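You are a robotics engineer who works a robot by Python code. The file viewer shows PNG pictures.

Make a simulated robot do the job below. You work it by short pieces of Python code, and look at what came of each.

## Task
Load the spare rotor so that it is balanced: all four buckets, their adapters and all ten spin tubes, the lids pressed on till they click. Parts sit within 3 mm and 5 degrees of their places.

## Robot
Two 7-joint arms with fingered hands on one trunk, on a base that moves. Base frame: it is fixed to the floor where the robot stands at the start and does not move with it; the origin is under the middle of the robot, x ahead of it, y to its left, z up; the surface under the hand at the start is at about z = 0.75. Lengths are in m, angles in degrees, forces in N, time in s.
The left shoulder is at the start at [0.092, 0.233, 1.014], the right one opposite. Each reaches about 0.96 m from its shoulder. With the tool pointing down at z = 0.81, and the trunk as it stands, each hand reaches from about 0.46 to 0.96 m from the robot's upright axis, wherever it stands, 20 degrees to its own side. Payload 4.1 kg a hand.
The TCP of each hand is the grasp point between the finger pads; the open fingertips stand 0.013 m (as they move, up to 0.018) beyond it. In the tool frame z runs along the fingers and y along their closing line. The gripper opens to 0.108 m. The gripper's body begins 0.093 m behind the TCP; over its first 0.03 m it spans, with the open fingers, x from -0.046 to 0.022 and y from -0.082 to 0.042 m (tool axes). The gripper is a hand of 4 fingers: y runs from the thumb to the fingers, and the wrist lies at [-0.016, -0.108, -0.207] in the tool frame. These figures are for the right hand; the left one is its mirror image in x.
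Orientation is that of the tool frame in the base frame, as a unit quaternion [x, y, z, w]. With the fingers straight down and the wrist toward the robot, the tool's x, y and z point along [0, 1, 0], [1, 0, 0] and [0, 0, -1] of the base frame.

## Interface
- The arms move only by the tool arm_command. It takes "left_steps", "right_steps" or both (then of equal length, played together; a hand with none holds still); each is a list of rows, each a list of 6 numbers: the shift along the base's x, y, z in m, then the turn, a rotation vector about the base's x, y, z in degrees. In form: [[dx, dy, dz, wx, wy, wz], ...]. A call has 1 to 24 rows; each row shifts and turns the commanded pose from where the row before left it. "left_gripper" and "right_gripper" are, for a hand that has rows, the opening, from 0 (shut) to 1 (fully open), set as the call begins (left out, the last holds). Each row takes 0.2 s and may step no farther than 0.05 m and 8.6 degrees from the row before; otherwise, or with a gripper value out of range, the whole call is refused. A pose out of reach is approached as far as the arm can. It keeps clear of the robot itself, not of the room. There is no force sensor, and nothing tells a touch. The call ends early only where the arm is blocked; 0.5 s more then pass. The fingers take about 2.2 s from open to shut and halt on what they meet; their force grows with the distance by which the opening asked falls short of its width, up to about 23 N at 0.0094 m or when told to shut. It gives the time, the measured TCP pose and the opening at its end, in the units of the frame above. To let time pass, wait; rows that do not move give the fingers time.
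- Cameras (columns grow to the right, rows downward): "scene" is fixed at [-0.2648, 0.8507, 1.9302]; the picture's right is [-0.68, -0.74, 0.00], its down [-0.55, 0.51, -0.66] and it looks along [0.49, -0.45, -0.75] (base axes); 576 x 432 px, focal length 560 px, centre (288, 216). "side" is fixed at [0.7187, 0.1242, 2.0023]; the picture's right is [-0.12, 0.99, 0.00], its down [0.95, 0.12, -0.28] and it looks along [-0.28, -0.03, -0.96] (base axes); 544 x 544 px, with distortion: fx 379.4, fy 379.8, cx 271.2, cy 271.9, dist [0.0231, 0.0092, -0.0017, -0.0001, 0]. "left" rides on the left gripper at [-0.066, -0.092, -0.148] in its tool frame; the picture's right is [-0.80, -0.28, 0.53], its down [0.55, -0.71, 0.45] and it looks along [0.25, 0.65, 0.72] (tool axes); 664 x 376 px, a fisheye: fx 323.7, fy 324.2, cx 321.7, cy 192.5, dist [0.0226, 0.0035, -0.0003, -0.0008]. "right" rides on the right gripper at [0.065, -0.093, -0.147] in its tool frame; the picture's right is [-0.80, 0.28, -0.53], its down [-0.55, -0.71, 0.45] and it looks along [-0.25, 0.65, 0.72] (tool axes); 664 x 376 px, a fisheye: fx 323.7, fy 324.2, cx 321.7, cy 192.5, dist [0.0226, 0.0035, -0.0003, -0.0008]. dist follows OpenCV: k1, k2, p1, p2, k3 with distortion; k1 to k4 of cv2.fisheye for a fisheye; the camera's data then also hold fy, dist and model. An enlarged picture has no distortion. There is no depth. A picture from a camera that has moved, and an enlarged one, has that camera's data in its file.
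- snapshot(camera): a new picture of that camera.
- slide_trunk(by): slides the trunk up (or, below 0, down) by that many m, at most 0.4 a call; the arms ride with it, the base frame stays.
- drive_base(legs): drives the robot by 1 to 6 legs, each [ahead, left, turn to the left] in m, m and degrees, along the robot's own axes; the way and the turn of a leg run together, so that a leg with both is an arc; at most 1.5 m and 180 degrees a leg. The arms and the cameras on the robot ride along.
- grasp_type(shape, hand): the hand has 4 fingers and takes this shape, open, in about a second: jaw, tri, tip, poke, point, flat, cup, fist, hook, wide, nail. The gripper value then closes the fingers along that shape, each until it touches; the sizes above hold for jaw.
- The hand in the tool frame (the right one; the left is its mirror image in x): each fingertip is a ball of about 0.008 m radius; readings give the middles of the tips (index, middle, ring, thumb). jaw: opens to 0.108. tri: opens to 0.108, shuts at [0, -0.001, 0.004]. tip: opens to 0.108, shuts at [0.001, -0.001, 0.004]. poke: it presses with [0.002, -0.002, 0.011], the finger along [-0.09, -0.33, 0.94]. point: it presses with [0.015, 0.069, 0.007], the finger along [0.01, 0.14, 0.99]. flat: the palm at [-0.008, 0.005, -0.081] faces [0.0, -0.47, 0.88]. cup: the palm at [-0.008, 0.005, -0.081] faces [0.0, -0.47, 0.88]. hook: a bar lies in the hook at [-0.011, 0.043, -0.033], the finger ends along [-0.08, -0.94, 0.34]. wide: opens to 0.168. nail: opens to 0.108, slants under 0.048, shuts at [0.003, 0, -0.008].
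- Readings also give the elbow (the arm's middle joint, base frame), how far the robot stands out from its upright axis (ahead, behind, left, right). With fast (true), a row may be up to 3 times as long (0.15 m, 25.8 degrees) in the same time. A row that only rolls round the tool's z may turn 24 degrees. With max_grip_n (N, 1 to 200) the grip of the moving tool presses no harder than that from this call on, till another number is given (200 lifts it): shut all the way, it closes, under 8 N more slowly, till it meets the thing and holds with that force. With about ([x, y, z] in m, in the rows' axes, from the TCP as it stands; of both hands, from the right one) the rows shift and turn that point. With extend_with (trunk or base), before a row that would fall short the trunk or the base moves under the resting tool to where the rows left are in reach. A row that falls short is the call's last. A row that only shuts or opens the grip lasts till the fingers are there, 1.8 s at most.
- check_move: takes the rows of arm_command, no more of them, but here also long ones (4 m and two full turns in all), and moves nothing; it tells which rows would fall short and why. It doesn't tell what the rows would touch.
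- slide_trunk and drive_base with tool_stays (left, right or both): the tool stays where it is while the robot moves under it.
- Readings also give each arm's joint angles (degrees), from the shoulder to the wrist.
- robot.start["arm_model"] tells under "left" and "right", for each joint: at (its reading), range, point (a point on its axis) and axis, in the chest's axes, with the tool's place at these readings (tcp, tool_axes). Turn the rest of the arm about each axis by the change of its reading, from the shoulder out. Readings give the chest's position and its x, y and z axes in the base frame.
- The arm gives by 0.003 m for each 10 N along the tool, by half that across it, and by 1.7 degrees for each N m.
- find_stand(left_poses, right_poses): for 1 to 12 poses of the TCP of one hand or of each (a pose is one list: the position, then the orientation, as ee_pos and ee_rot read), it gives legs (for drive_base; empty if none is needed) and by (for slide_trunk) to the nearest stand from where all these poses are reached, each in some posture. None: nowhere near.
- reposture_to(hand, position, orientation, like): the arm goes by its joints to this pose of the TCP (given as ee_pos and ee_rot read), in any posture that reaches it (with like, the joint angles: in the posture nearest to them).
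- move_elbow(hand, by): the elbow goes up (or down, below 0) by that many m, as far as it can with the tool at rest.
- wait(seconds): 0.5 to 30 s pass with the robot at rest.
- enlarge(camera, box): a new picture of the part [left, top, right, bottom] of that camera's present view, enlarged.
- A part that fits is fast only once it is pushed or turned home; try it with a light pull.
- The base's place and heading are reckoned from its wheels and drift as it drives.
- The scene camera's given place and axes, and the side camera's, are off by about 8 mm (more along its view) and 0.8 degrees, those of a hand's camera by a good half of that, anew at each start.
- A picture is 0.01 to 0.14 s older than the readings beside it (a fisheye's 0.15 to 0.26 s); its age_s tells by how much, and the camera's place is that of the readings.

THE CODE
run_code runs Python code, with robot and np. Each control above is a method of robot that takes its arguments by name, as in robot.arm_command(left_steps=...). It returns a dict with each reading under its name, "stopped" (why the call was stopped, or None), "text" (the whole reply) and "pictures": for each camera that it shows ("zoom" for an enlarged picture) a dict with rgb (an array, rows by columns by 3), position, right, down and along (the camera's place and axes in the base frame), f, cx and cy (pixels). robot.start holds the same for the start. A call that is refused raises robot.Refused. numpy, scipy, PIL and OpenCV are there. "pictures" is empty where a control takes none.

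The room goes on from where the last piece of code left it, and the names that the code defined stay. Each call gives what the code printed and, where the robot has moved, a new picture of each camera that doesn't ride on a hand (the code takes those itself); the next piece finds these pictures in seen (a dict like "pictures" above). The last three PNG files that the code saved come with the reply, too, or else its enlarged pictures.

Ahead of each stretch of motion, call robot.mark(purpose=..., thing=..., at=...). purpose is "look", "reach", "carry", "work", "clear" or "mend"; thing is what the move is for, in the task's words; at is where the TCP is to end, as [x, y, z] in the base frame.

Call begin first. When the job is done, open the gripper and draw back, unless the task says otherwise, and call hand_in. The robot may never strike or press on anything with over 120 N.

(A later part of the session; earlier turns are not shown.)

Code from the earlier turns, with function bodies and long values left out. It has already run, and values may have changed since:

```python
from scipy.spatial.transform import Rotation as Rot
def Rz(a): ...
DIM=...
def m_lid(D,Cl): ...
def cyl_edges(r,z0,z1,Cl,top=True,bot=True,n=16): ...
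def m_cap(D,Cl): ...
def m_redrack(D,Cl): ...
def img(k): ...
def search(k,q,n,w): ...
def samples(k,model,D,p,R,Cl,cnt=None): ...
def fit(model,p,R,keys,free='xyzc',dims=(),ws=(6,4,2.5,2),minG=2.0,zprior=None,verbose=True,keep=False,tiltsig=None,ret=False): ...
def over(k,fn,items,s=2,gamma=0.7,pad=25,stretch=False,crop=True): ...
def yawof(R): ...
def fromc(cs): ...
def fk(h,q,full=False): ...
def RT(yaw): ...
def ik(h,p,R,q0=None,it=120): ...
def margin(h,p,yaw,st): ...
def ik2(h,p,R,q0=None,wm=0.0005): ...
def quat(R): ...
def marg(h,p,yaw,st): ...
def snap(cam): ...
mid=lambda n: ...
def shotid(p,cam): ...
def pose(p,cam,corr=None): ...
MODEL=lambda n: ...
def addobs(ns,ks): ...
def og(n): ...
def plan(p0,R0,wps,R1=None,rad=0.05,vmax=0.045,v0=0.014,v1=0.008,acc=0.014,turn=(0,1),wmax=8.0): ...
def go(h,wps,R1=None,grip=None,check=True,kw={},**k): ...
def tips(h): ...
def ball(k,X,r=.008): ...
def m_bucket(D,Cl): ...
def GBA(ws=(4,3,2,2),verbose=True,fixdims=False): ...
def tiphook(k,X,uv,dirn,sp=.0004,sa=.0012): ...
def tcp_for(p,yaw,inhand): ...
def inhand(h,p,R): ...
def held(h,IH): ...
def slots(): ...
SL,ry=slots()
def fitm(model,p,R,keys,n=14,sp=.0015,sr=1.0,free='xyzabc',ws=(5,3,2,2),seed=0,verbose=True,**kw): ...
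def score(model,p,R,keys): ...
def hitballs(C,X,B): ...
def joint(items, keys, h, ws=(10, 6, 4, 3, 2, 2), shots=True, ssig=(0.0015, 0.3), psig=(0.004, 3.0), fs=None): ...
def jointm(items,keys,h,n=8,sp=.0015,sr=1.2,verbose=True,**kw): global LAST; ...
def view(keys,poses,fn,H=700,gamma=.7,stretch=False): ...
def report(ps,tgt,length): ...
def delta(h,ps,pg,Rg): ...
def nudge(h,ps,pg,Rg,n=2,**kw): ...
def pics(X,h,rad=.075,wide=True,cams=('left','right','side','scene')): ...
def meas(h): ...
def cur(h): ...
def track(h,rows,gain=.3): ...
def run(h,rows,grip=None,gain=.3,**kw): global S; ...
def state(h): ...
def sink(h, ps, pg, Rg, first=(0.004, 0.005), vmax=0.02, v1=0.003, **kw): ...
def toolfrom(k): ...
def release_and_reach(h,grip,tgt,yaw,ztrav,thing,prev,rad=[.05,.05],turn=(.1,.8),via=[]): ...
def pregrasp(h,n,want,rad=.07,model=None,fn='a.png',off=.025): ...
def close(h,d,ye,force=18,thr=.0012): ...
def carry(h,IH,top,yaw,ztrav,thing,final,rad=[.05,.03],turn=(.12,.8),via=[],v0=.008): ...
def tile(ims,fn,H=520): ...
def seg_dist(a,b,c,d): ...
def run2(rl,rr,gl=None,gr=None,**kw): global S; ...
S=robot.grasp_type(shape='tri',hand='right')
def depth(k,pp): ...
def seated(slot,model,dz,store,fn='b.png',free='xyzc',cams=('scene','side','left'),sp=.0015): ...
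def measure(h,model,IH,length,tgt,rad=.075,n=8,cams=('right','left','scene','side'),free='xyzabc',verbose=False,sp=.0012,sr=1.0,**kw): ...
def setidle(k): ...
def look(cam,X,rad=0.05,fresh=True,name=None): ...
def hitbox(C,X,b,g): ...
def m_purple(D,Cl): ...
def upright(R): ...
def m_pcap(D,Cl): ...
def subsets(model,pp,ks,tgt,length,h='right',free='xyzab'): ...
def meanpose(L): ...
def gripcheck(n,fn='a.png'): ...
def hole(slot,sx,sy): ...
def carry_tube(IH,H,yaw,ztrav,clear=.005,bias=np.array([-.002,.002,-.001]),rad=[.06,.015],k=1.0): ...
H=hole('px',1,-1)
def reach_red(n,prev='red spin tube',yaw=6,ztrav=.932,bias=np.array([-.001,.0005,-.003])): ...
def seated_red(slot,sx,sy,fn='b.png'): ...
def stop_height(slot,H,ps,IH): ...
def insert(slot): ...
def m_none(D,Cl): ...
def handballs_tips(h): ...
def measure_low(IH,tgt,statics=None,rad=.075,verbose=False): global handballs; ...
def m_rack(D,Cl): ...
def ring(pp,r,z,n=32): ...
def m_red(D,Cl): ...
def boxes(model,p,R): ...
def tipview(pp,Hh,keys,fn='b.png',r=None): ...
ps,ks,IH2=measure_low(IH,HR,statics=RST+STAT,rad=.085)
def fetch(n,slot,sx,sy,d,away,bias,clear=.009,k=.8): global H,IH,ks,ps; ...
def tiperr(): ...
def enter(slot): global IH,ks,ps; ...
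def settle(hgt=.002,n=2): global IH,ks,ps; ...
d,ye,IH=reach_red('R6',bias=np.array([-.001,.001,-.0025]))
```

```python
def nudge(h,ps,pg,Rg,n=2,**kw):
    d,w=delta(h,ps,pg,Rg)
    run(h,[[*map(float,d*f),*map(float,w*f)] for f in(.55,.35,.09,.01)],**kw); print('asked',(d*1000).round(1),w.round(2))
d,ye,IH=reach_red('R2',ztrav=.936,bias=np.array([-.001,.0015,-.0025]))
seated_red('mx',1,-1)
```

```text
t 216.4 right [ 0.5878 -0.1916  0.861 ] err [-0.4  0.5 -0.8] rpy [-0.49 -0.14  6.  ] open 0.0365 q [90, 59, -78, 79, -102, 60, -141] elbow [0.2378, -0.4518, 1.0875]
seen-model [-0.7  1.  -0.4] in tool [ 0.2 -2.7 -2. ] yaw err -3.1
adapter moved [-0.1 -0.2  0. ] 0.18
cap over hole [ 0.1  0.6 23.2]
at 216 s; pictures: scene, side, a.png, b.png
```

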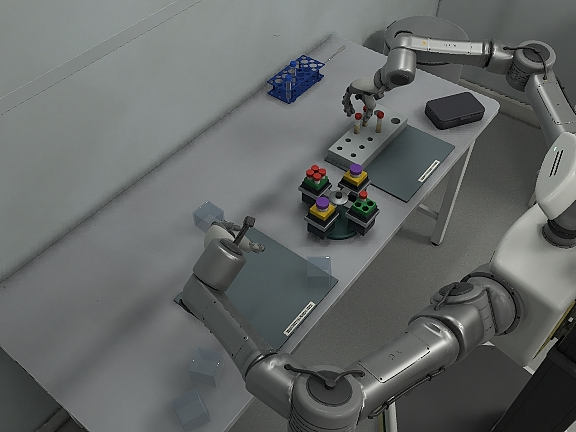

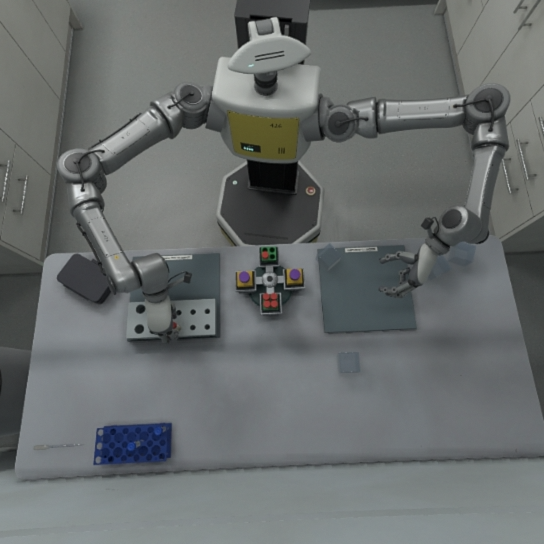

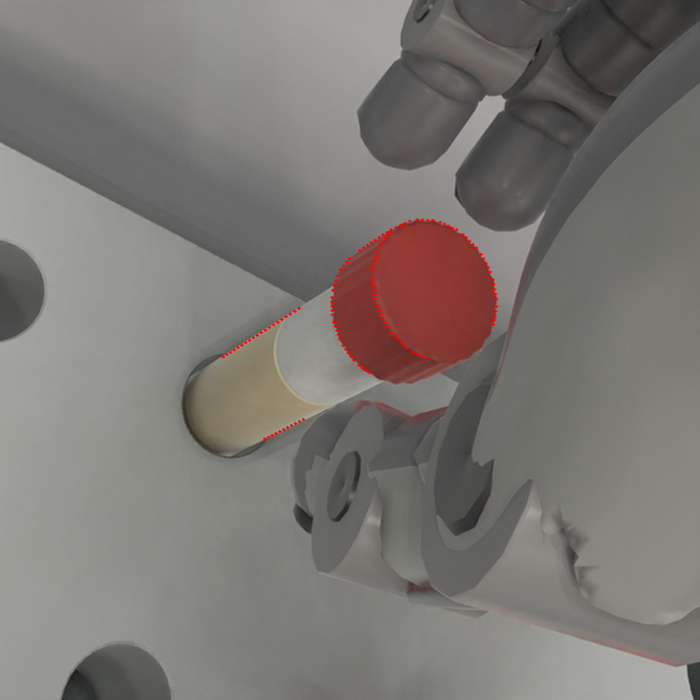

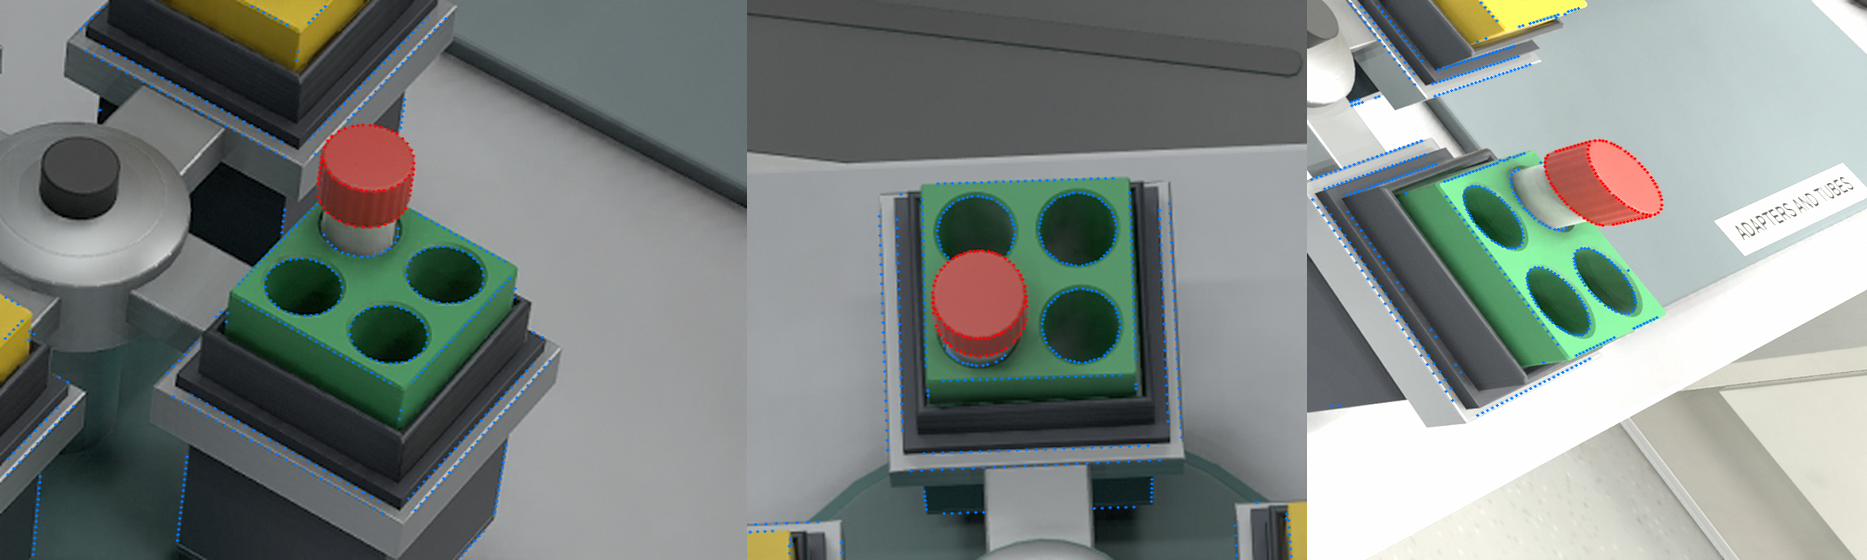

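```python
def fetch(n,slot,sx,sy,d,away,bias,clear=.009,k=.8):
    global H,ps,ks,IH
    close('right',d*k,0,force=8,thr=.002)
    IH=gripcheck(n,None); f=np.array(S['right_fingertips']); print(f[[0,1,3]].tolist())
    if not(.008<S['right_opening']<.022) or abs(IH[0][0])>.004 or IH[0][2]>.002: raise RuntimeError('grip looks odd')
    z=IH[1][:,2]; ax=np.cross(z,[0,0,-1.]); Rr=Rot.from_rotvec(.7*ax).as_matrix()@IH[1]
    IH=(np.array([IH[0][0],-.0035,(IH[0][2]-.001)/2]),Rr)
    H=hole(slot,sx,sy)
    carry_tube(IH,H,ry,1.018,clear=clear,bias=np.array(bias)+Rz(ry)@np.r_[away,0],rad=[.06,.012])
    ps,ks,IH=measure('right',m_red,IH,DIM['tl'],H,free='xyzab',n=12,sr=1.5,rad=.07)
fetch('R2','mx',1,1,d,[0,.0012],[-.0025,.001,-.001],clear=.009,k=.6)
settle(.001)
```

```text
t 217.9 right [ 0.5879 -0.1915  0.8613] err [-0.2  0.4 -0.2] rpy [-0.49 -0.14  6.  ] open 0.012 q [90, 59, -78, 79, -102, 60, -141] elbow [0.2378, -0.4518, 1.0875]
in hand [-0.5 -5.4 -1.4] [ 0.9 -0.4 -0. ]
[[0.0099, 0.0066, 0.0048], [-0.0083, 0.0128, 0.0048], [-0.0009, -0.0206, 0.0022]]
t 221.4 right [0.3373 0.0776 0.9775] err [-0.1 -0.7 -0.6] rpy [-0.42 -0.21  9.57] open 0.0131 q [116, 39, -75, 104, -97, 84, -97] elbow [0.2579, -0.2882, 1.216]
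top-target [ -2.   -1.5 113.6] bottom-target [1.3 1.3 9.3] rpy [ 1.41 -1.87  3.51]
  in hand [-1.6 -5.8 -1.9] true-cmd [ 2.9 -2.   0.6]
asked [ 1.9  1.4 -8.4] [-1.52  1.78 -0.  ]
t 222.7 right [0.3398 0.0794 0.9694] err [ 0.6 -0.1 -0.1] rpy [-1.38  1.99  9.63] open 0.0127 q [115, 37, -76, 102, -96, 84, -98] elbow [0.2618, -0.2814, 1.212]
[[0.0092, 0.0069, 0.004], [-0.0102, 0.0121, 0.0037], [-0.0273, -0.005, -0.0699], [-0.0012, -0.0181, 0.0036]]
top-target [  0.8   0.8 105.4] bottom-target [-2.4 -1.5  1.1] rpy [-1.17  1.8   3.55]
  in hand [-1.6 -5.1 -2. ] true-cmd [ 2.8 -1.2  0.6]
at 223 s; pictures: scene, side, a.png, b.png
```

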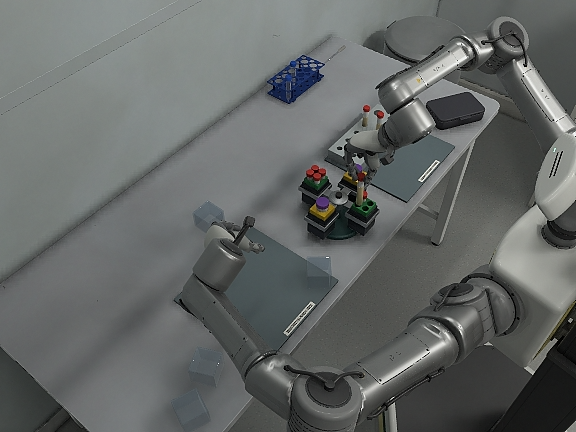

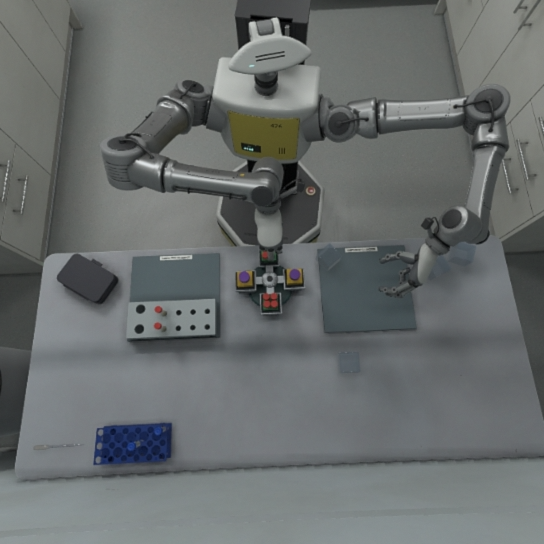

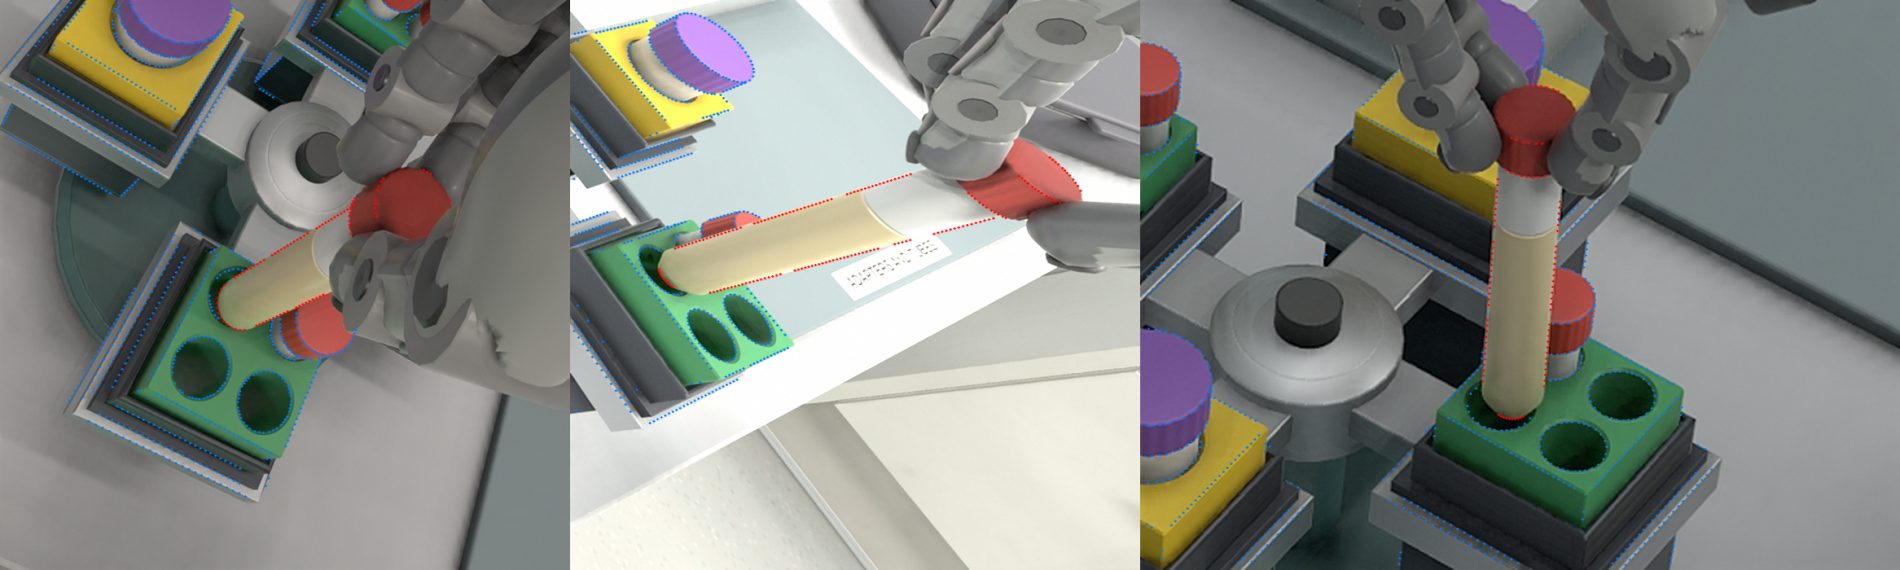

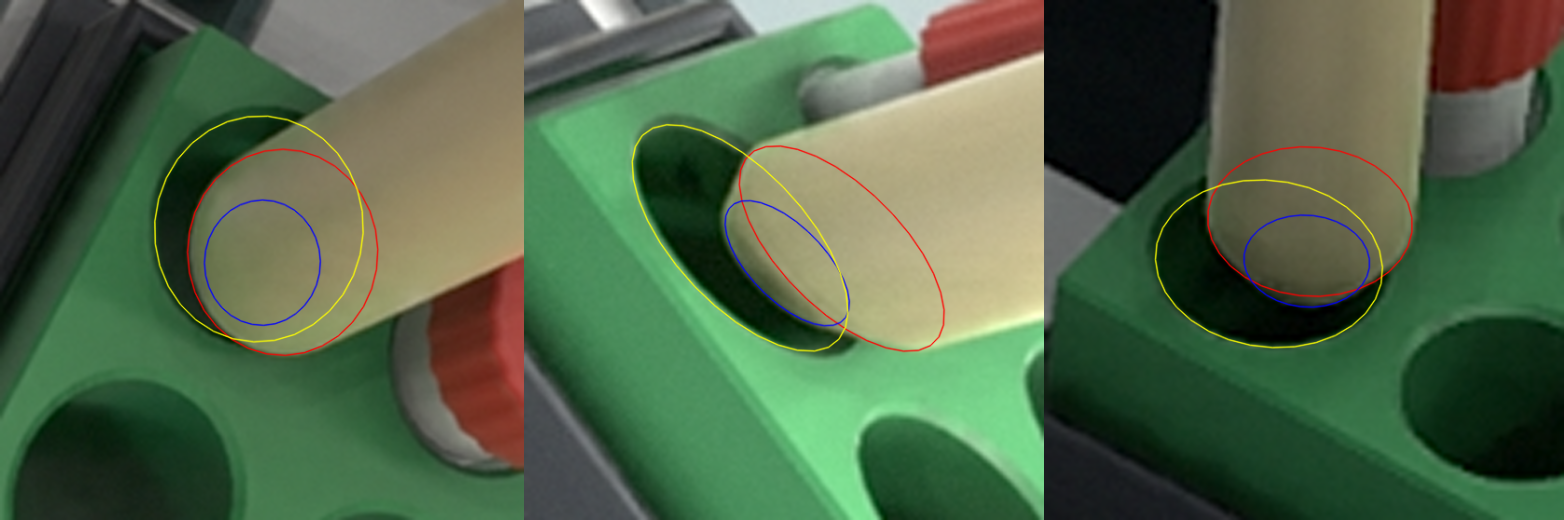

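```python
settle(.0005)
print(tiperr())
enter('mx')
```

```text
asked [-0.7 -0.7 -0.4] [ 1.28 -1.72  0.  ]
t 224.0 right [0.3388 0.0787 0.9692] err [ 0.1 -0.   0.1] rpy [-0.71  0.3   9.57] open 0.0122 q [115, 38, -76, 104, -97, 84, -96] elbow [0.2599, -0.2849, 1.2168]
[[0.0092, 0.0069, 0.004], [-0.0102, 0.0121, 0.0037], [-0.0273, -0.005, -0.0699], [-0.0012, -0.0181, 0.0036]]
top-target [ -0.4  -0.3 105.5] bottom-target [ 0.  -0.5  1.1] rpy [-0.15 -0.21  3.54]
  in hand [-1.7 -5.2 -1.8] true-cmd [ 2.4 -1.4  1.4]
[ 0.     -0.0005  0.0011]
top-target [-0.2  0.2 97.2] bottom-target [-1.   0.3 -7.2] rpy [0.05 0.47 3.57]
  in hand [-1.7 -5.1 -2. ] true-cmd [ 2.5 -1.2  1. ]
stop at 0.0238
t 227.0 right [0.34   0.079  0.8886] err [1.1 0.1 1. ] rpy [-0.62  0.38  9.65] open 0.0121 q [110, 35, -80, 108, -105, 80, -89] elbow [0.2817, -0.2731, 1.1712]
at 227 s; pictures: scene, side, b.png, a.png
```

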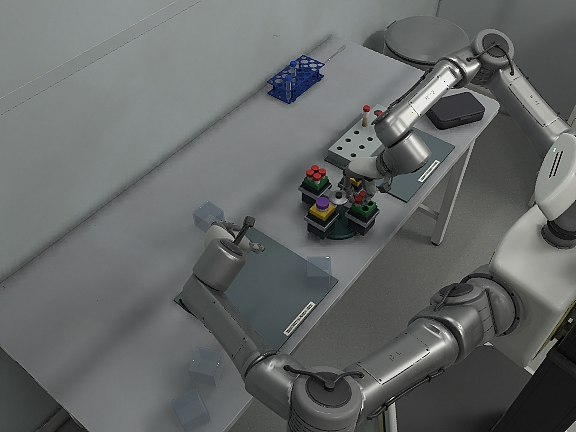

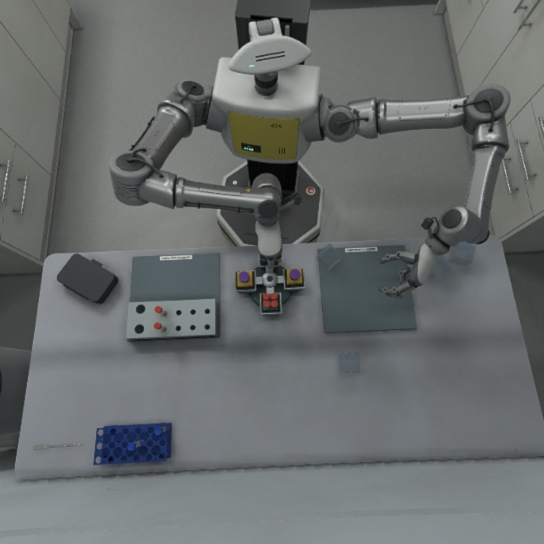

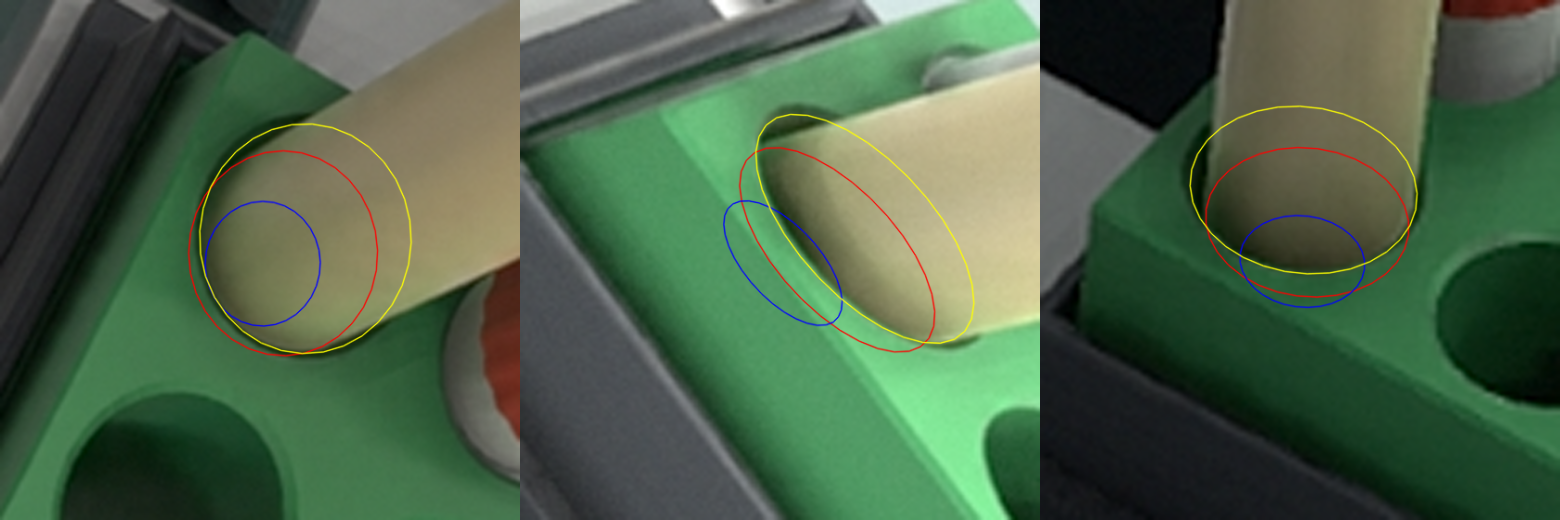

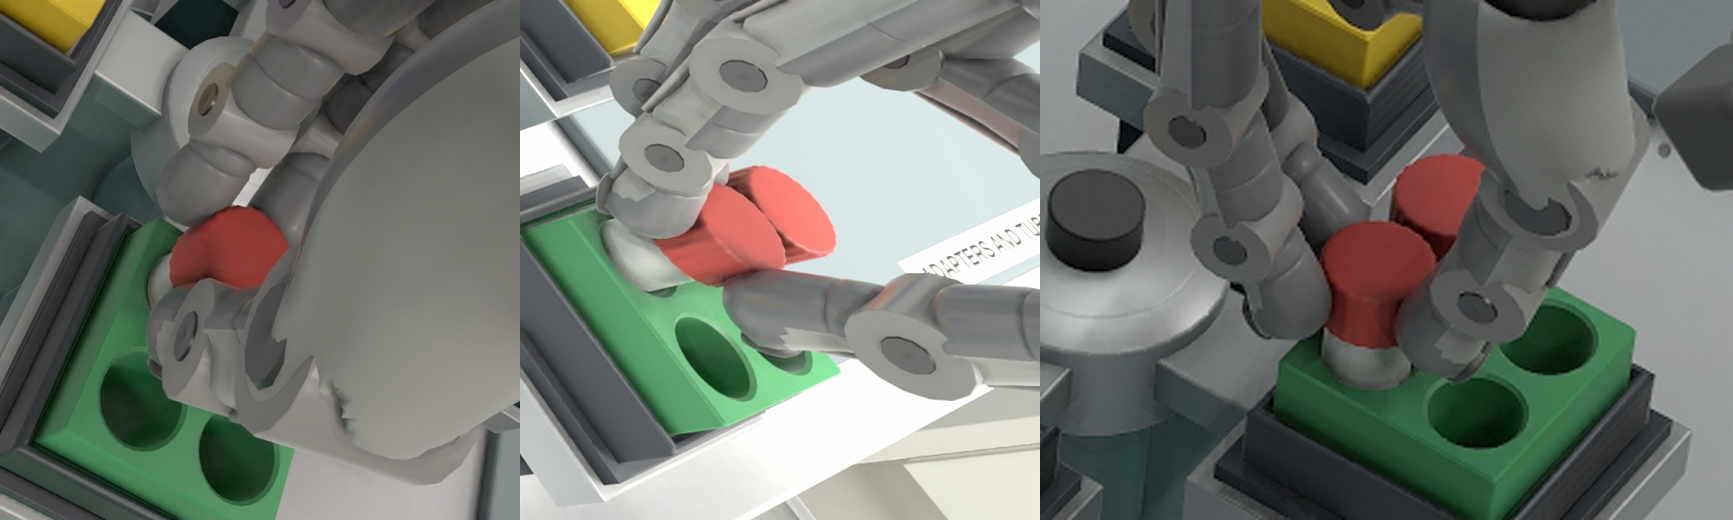

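```python
def carry_tube(IH,H,yaw,ztrav,clear=.005,bias=np.array([-.002,.002,-.001]),rad=[.06,.015],k=1.0):
    t,R=cur('right'); Rt=RT(yaw); z=(Rt@IH[1])[:,2]; Rt=Rot.from_rotvec(k*np.cross(z,[0,0,1])).as_matrix()@Rt
    hov=H+[0,0,DIM['tl']+clear]-Rt@IH[0]+bias
    robot.mark(purpose='carry',thing='red spin tube',at=[*map(float,H+[0,0,.023]-Rt@IH[0])])
    tail=[.004,.0025,.0012,.0003]; top=hov+[0,0,sum(tail)]
    rows=plan(t,R,[np.r_[t[:2],ztrav],np.r_[hov[:2],ztrav],top],Rt,rad=[.06,.02],turn=(.25,.85),v0=.006,v1=.005,acc=.007)+[[0,0,-x,0,0,0] for x in tail]
    c=robot.check_move(right_steps=rows[:24])['text']
    if 'every row is in reach' not in c: print(c); raise RuntimeError('reach')
    print(len(rows),'rows'); run('right',rows); state('right')
WR=np.array([.001,-.003,-.0008])
d,ye,IH=reach_red('R7',ztrav=.936,bias=np.array([-.001,.001,-.002]))
seated_red('mx',1,1)
```

```text
t 231.9 right [ 0.5465 -0.246   0.862 ] err [-0.5  0.6 -0.2] rpy [-0.02 -0.32  5.84] open 0.0353 q [89, 69, -81, 89, -100, 57, -141] elbow [0.1954, -0.5005, 1.1001]
seen-model [-1.   1.2  0.1] in tool [ 0.9 -3.2 -2.8] yaw err -19.3
adapter moved [0.  0.1 0. ] -0.01
cap over hole [-0.2 -0.2 23.3]
at 232 s; pictures: scene, side, a.png, b.png
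```

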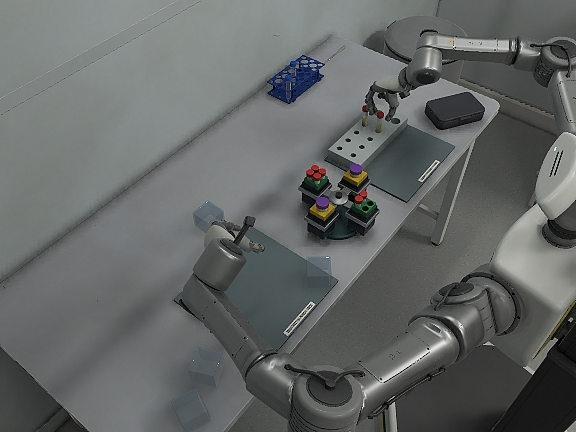

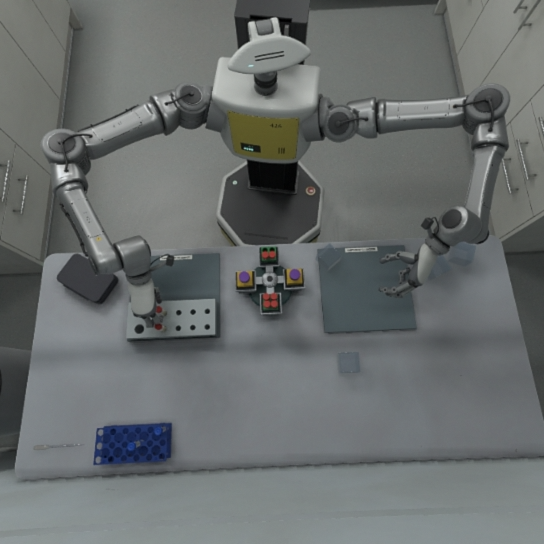

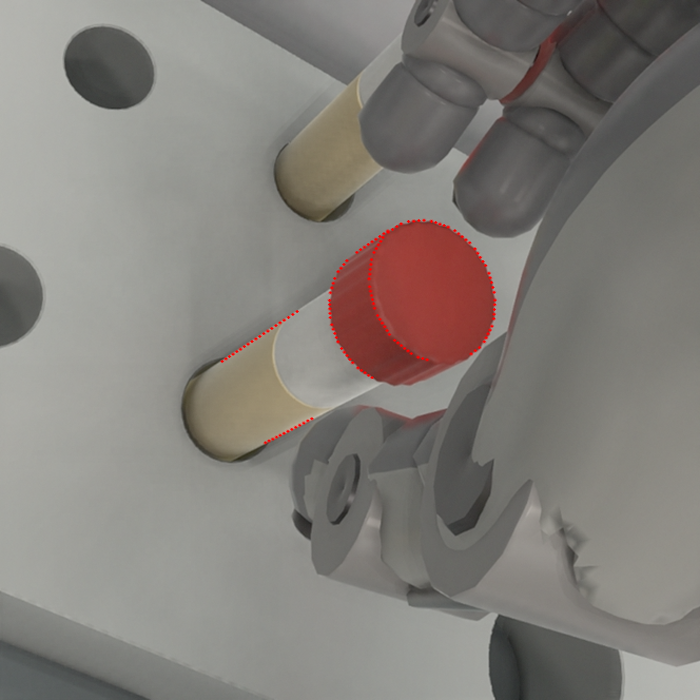

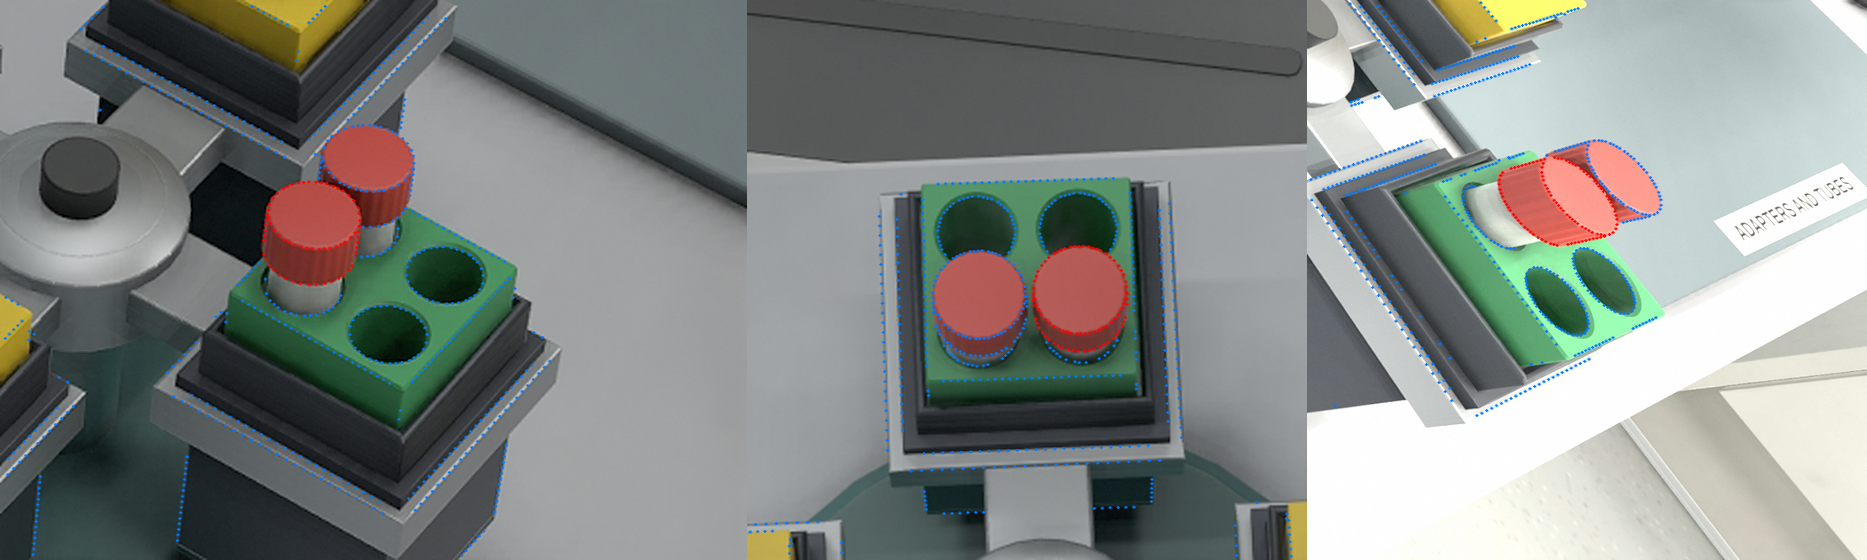

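```python
fetch('R7','mx',-1,-1,d,[-.001,0],[-.0027,.0012,-.001],clear=.006,k=.5)
settle(.001)
```

```text
t 233.2 right [ 0.5468 -0.2454  0.8614] err [-0.1  1.  -0.7] rpy [-0.02 -0.32  5.84] open 0.0127 q [89, 69, -81, 89, -100, 57, -141] elbow [0.1954, -0.5005, 1.1001]
in hand [ 0.7 -4.  -1.7] [0.5 0.6 0. ]
[[0.0098, 0.01, 0.0049], [-0.0102, 0.0147, 0.0054], [-0.0021, -0.0193, 0.003]]
21 rows
t 237.9 right [0.3194 0.0507 0.9756] err [1.4 0.3 0.7] rpy [-0.01 -0.16  9.98] open 0.0097 q [117, 43, -77, 111, -95, 82, -94] elbow [0.2432, -0.3128, 1.2307]
top-target [ -1.7  -1.1 111.2] bottom-target [0.5 0.1 6.8] rpy [ 0.57 -1.22  3.96]
  in hand [ 0.2 -4.3 -1.8] true-cmd [ 2.3 -1.6  1.2]
asked [ 1.6  1.1 -5.9] [-0.65  1.18 -0.  ]
t 239.2 right [0.3204 0.0514 0.969 ] err [ 0.4 -0.2 -0.2] rpy [-0.62  1.27  9.81] open 0.0103 q [117, 42, -77, 110, -94, 82, -95] elbow [0.2473, -0.3101, 1.2229]
[[0.0089, 0.0102, 0.0048], [-0.0098, 0.0123, 0.0039], [-0.0265, -0.0047, -0.071], [-0.0006, -0.0184, 0.0033]]
top-target [ -0.5   0.4 104.3] bottom-target [-0.4  0.2 -0.1] rpy [-0.12 -0.05  3.92]
  in hand [ 0.2 -4.4 -1.9] true-cmd [ 1.8 -1.1 -0. ]
at 239 s; pictures: scene, side, a.png, b.png
```

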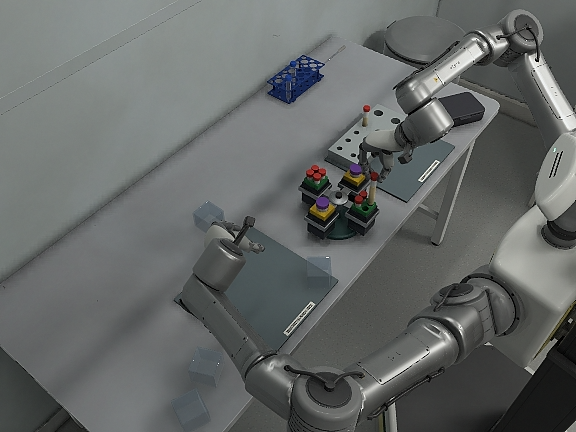

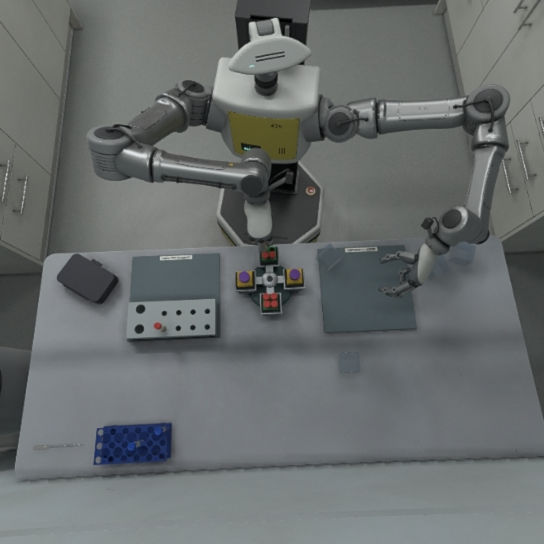

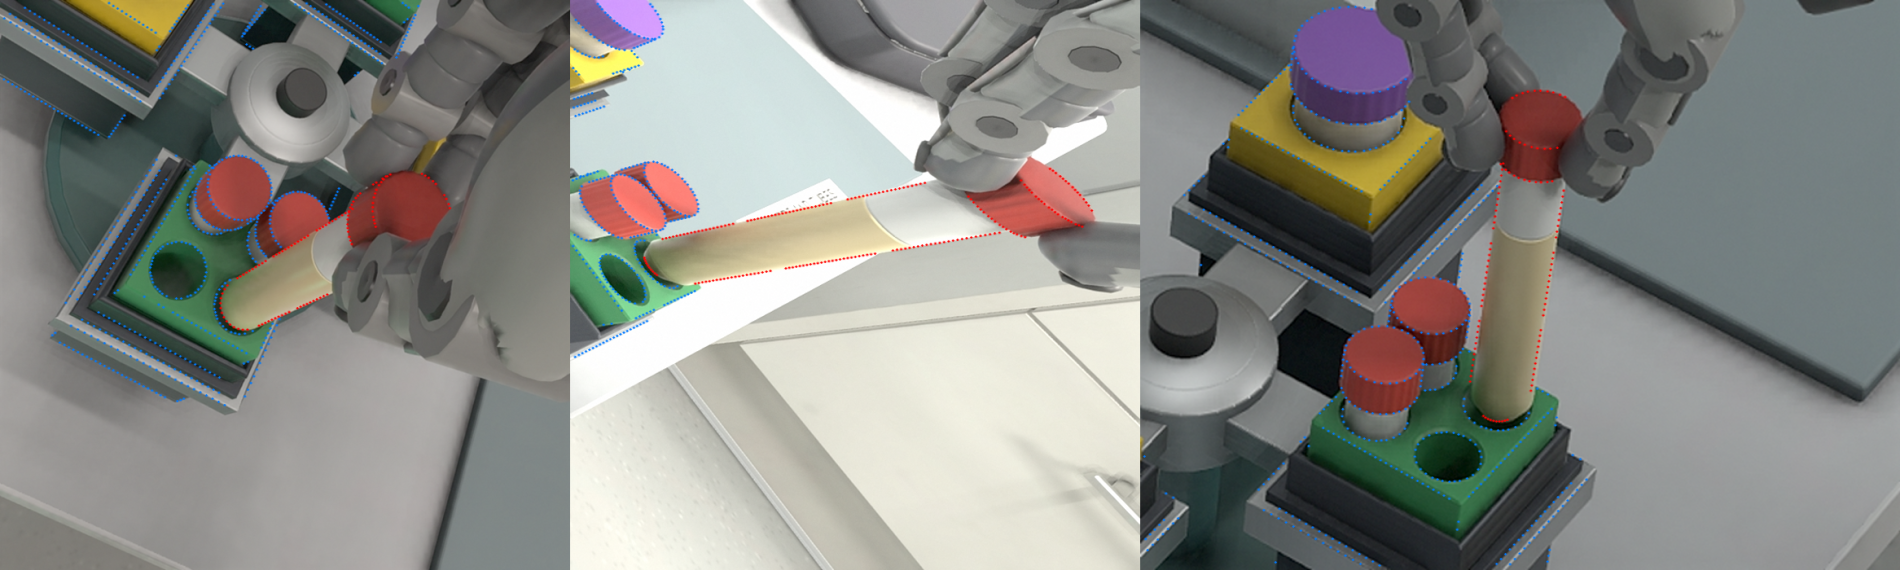

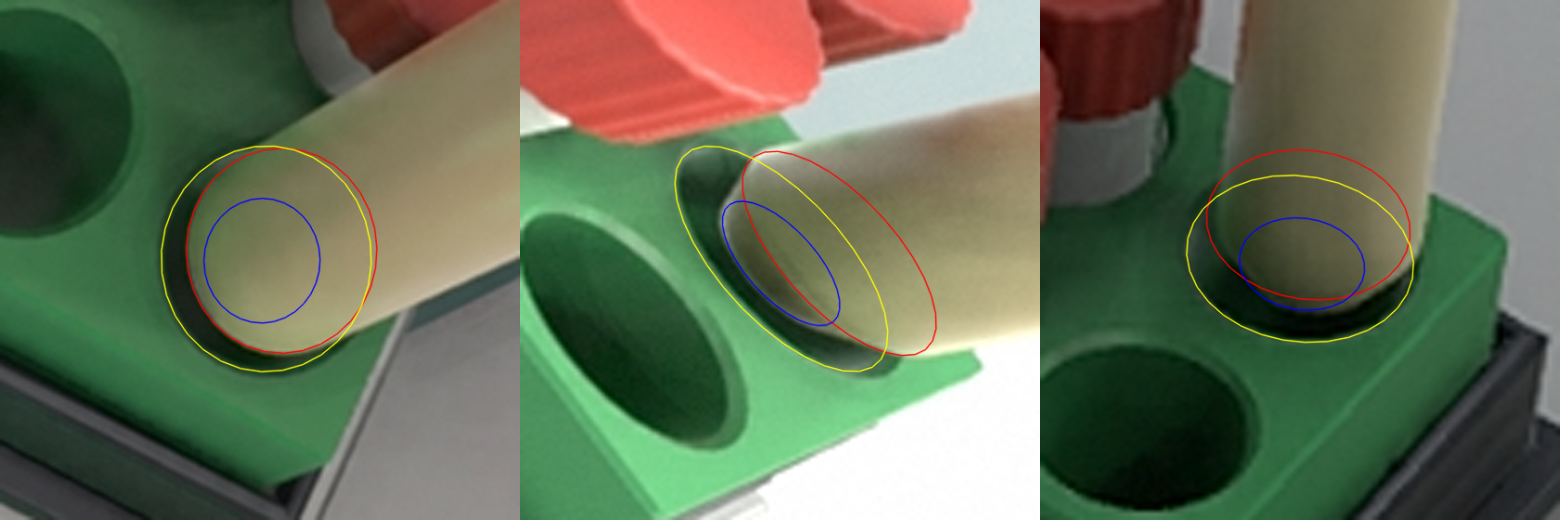

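```python
import inspect
print(cur('right'))
print(ps, ks, IH)
```

```text
(array([0.3202, 0.0515, 0.9692]), array([[-0.1705,  0.9852, -0.0176],
       [ 0.9853,  0.1703, -0.013 ],
       [-0.0098, -0.0195, -0.9998]]))
[(array([0.3176, 0.0499, 0.9711]), array([[ 0.9977, -0.0684, -0.001 ],
       [ 0.0684,  0.9977,  0.002 ],
       [ 0.0009, -0.0021,  1.    ]])), (array([0.4038, 0.0751, 0.8374]), array([[ 0.9856, -0.1692,  0.    ],
       [ 0.1692,  0.9856,  0.    ],
       [ 0.    ,  0.    ,  1.    ]])), (array([0.4799, 0.088 , 0.8565]), array([[ 0.9859, -0.1675,  0.    ],
       [ 0.1675,  0.9859,  0.    ],
       [ 0.    ,  0.    ,  1.    ]])), (array([0.3278, 0.0626, 0.8565]), array([[ 0.987 , -0.1605,  0.    ],
       [ 0.1605,  0.987 ,  0.    ],
       [ 0.    ,  0.    ,  1.    ]])), (array([0.3902, 0.1505, 0.8565]), array([[ 0.9856, -0.1689,  0.    ],
       [ 0.1689,  0.9856,  0.    ],
       [ 0.    ,  0.    ,  1.    ]])), (array([ 0.4172, -0.0008,  0.8565]), array([[ 0.986 , -0.1668,  0.    ],
       [ 0.1668,  0.986 ,  0.    ],
       [ 0.    ,  0.    ,  1.    ]])), (array([0.3905, 0.1511, 0.8671]), array([[ 0.985 , -0.1725,  0.    ],
       [ 0.1725,  0.985 ,  0.    ],
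       [ 0.    ,  0.    ,  1.    ]])), (array([ 0.4174, -0.0005,  0.867 ]), array([[ 0.9857, -0.1684,  0.    ],
       [ 0.1684,  0.9857,  0.    ],
       [ 0.    ,  0.    ,  1.    ]])), (array([0.4797, 0.0873, 0.8667]), array([[ 0.9874, -0.1585,  0.    ],
       [ 0.1585,  0.9874,  0.    ],
       [ 0.    ,  0.    ,  1.    ]])), (array([0.3274, 0.0623, 0.8668]), array([[ 0.9875, -0.1578,  0.    ],
       [ 0.1578,  0.9875,  0.    ],
       [ 0.    ,  0.    ,  1.    ]])), (array([0.3909, 0.1509, 0.89  ]), array([[ 0.9856, -0.1689,  0.    ],
       [ 0.1689,  0.9856,  0.    ],
       [ 0.    ,  0.    ,  1.    ]])), (array([ 0.4177, -0.0008,  0.89  ]), array([[ 0.986 , -0.1668,  0.    ],
       [ 0.1668,  0.986 ,  0.    ],
       [ 0.    ,  0.    ,  1.    ]])), (array([0.4929, 0.0784, 0.8899]), array([[1., 0., 0.],
       [0., 1., 0.],
       [0., 0., 1.]])), (array([0.4889, 0.1   , 0.89  ]), array([[1., 0., 0.],
       [0., 1., 0.],
       [0., 0., 1.]])), (array([0.4705, 0.0737, 0.8899]), array([[1., 0., 0.],
       [0., 1., 0.],
       [0., 0., 1.]])), (array([0.4668, 0.0962, 0.8901]), array([[1., 0., 0.],
       [0., 1., 0.],
       [0., 0., 1.]])), (array([0.3403, 0.0536, 0.8901]), array([[1., 0., 0.],
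       [0., 1., 0.],
       [0., 0., 1.]])), (array([0.3366, 0.075 , 0.8901]), array([[1., 0., 0.],
       [0., 1., 0.],
       [0., 0., 1.]]))] ['r_380', 'l_381', 'sc_382', 'si_383', 'r_384', 'l_385'] (array([ 0.0002, -0.0044, -0.0019]), array([[-0.1022,  0.9947, -0.0076],
       [ 0.9946,  0.102 , -0.0199],
       [-0.019 , -0.0096, -0.9998]]))
at 239 s; pictures: none, as the robot has not moved
```

```python
print(tiperr())
ps[0]=(ps[0][0]+np.array([-.0004,-.0004,0]),ps[0][1])
robot.mark(purpose='carry',thing='red spin tube',at=[float(H[0]),float(H[1]),0.90])
enter('mx')
```

```text
[-0.0004  0.0002 -0.0001]
top-target [ 0.   0.2 97.8] bottom-target [-0.5 -0.2 -6.6] rpy [-0.18  0.32  3.91]
  in hand [ 0.4 -4.4 -2.2] true-cmd [ 2.1 -1.6  0.2]
stop at 0.039300000000000015
t 242.0 right [0.3197 0.0515 0.9041] err [-0.7 -0.   0.4] rpy [-0.62  1.27  9.81] open 0.0117 q [113, 40, -81, 114, -101, 79, -89] elbow [0.2648, -0.3012, 1.1966]
at 242 s; pictures: scene, side, b.png, a.png
```

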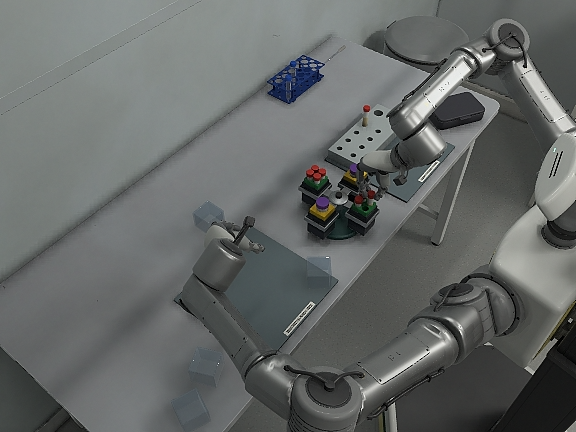

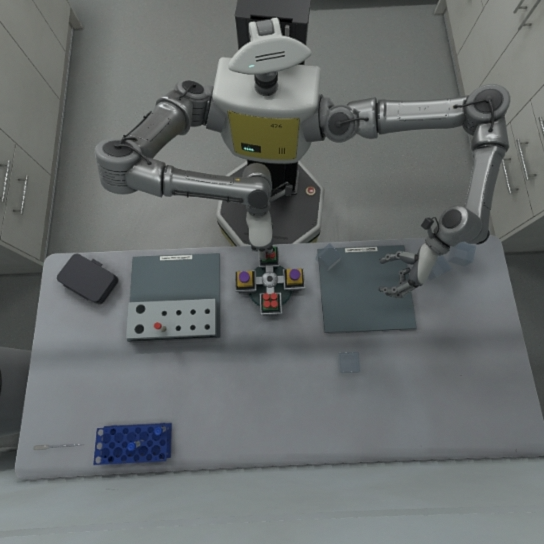

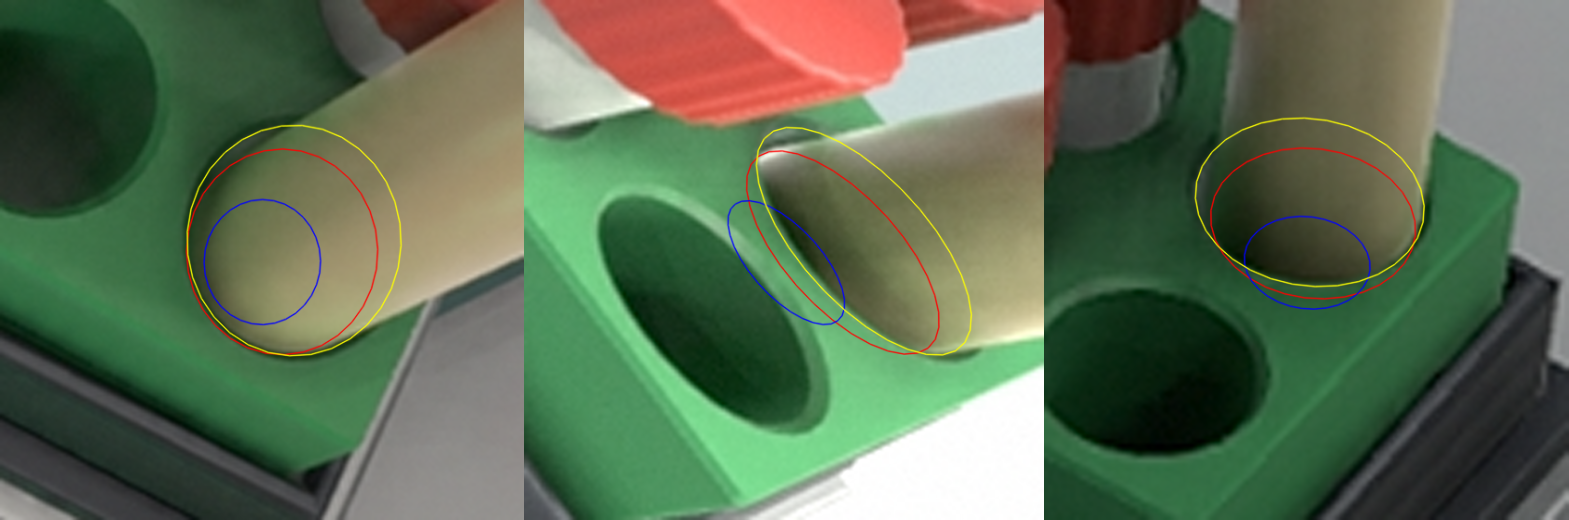

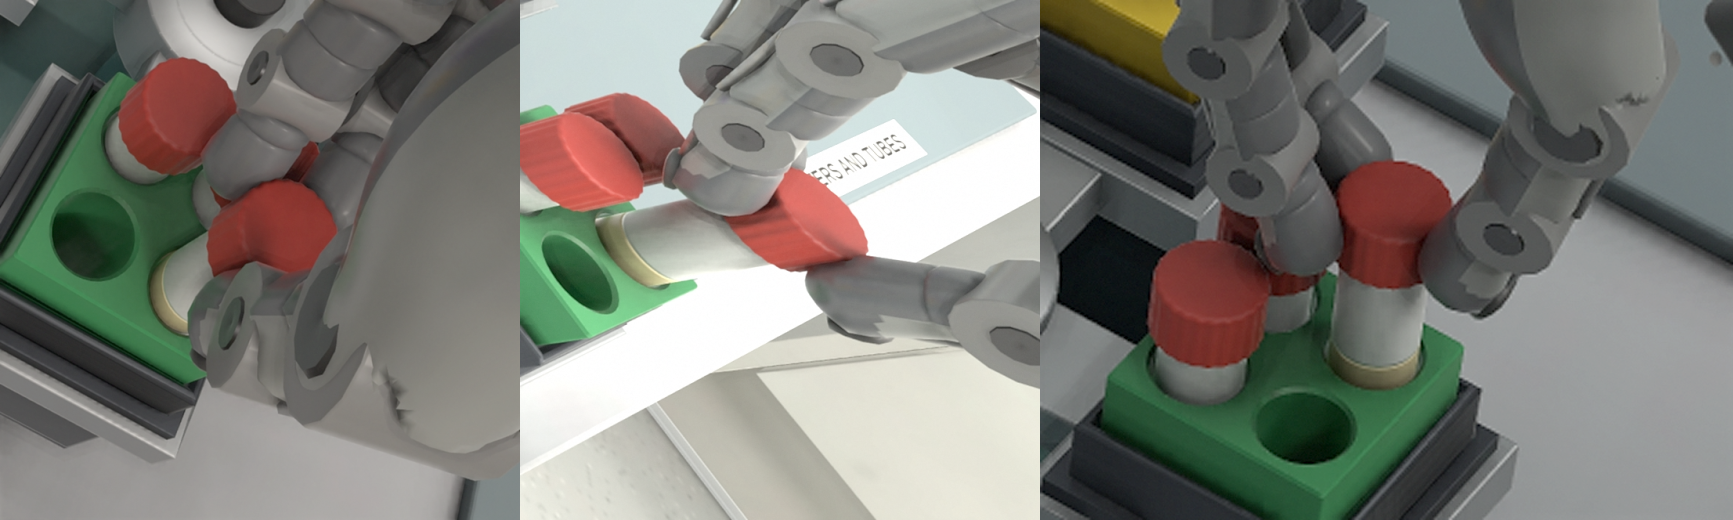

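```python
d,ye,IH=reach_red('R3',ztrav=.936,bias=np.array([-.001,.001,-.002])); print(d,ye)
seated_red('mx',-1,-1)
```

```text
t 246.6 right [ 0.5986 -0.2385  0.8618] err [ 2.5 -0.3 -0.4] rpy [0.17 0.15 6.  ] open 0.0352 q [91, 62, -84, 76, -95, 55, -148] elbow [0.2262, -0.4695, 1.0947]
seen-model [ 0.2  0.7 -0.3] in tool [ 0.3 -6.1 -2.6] yaw err -1.0
[-0.003  -0.001   0.0018] -0.9516179125167668
adapter moved [-0.   0.1  0. ] -0.03
cap over hole [-0.3  0.  23.2]
at 247 s; pictures: scene, side, a.png, b.png
```

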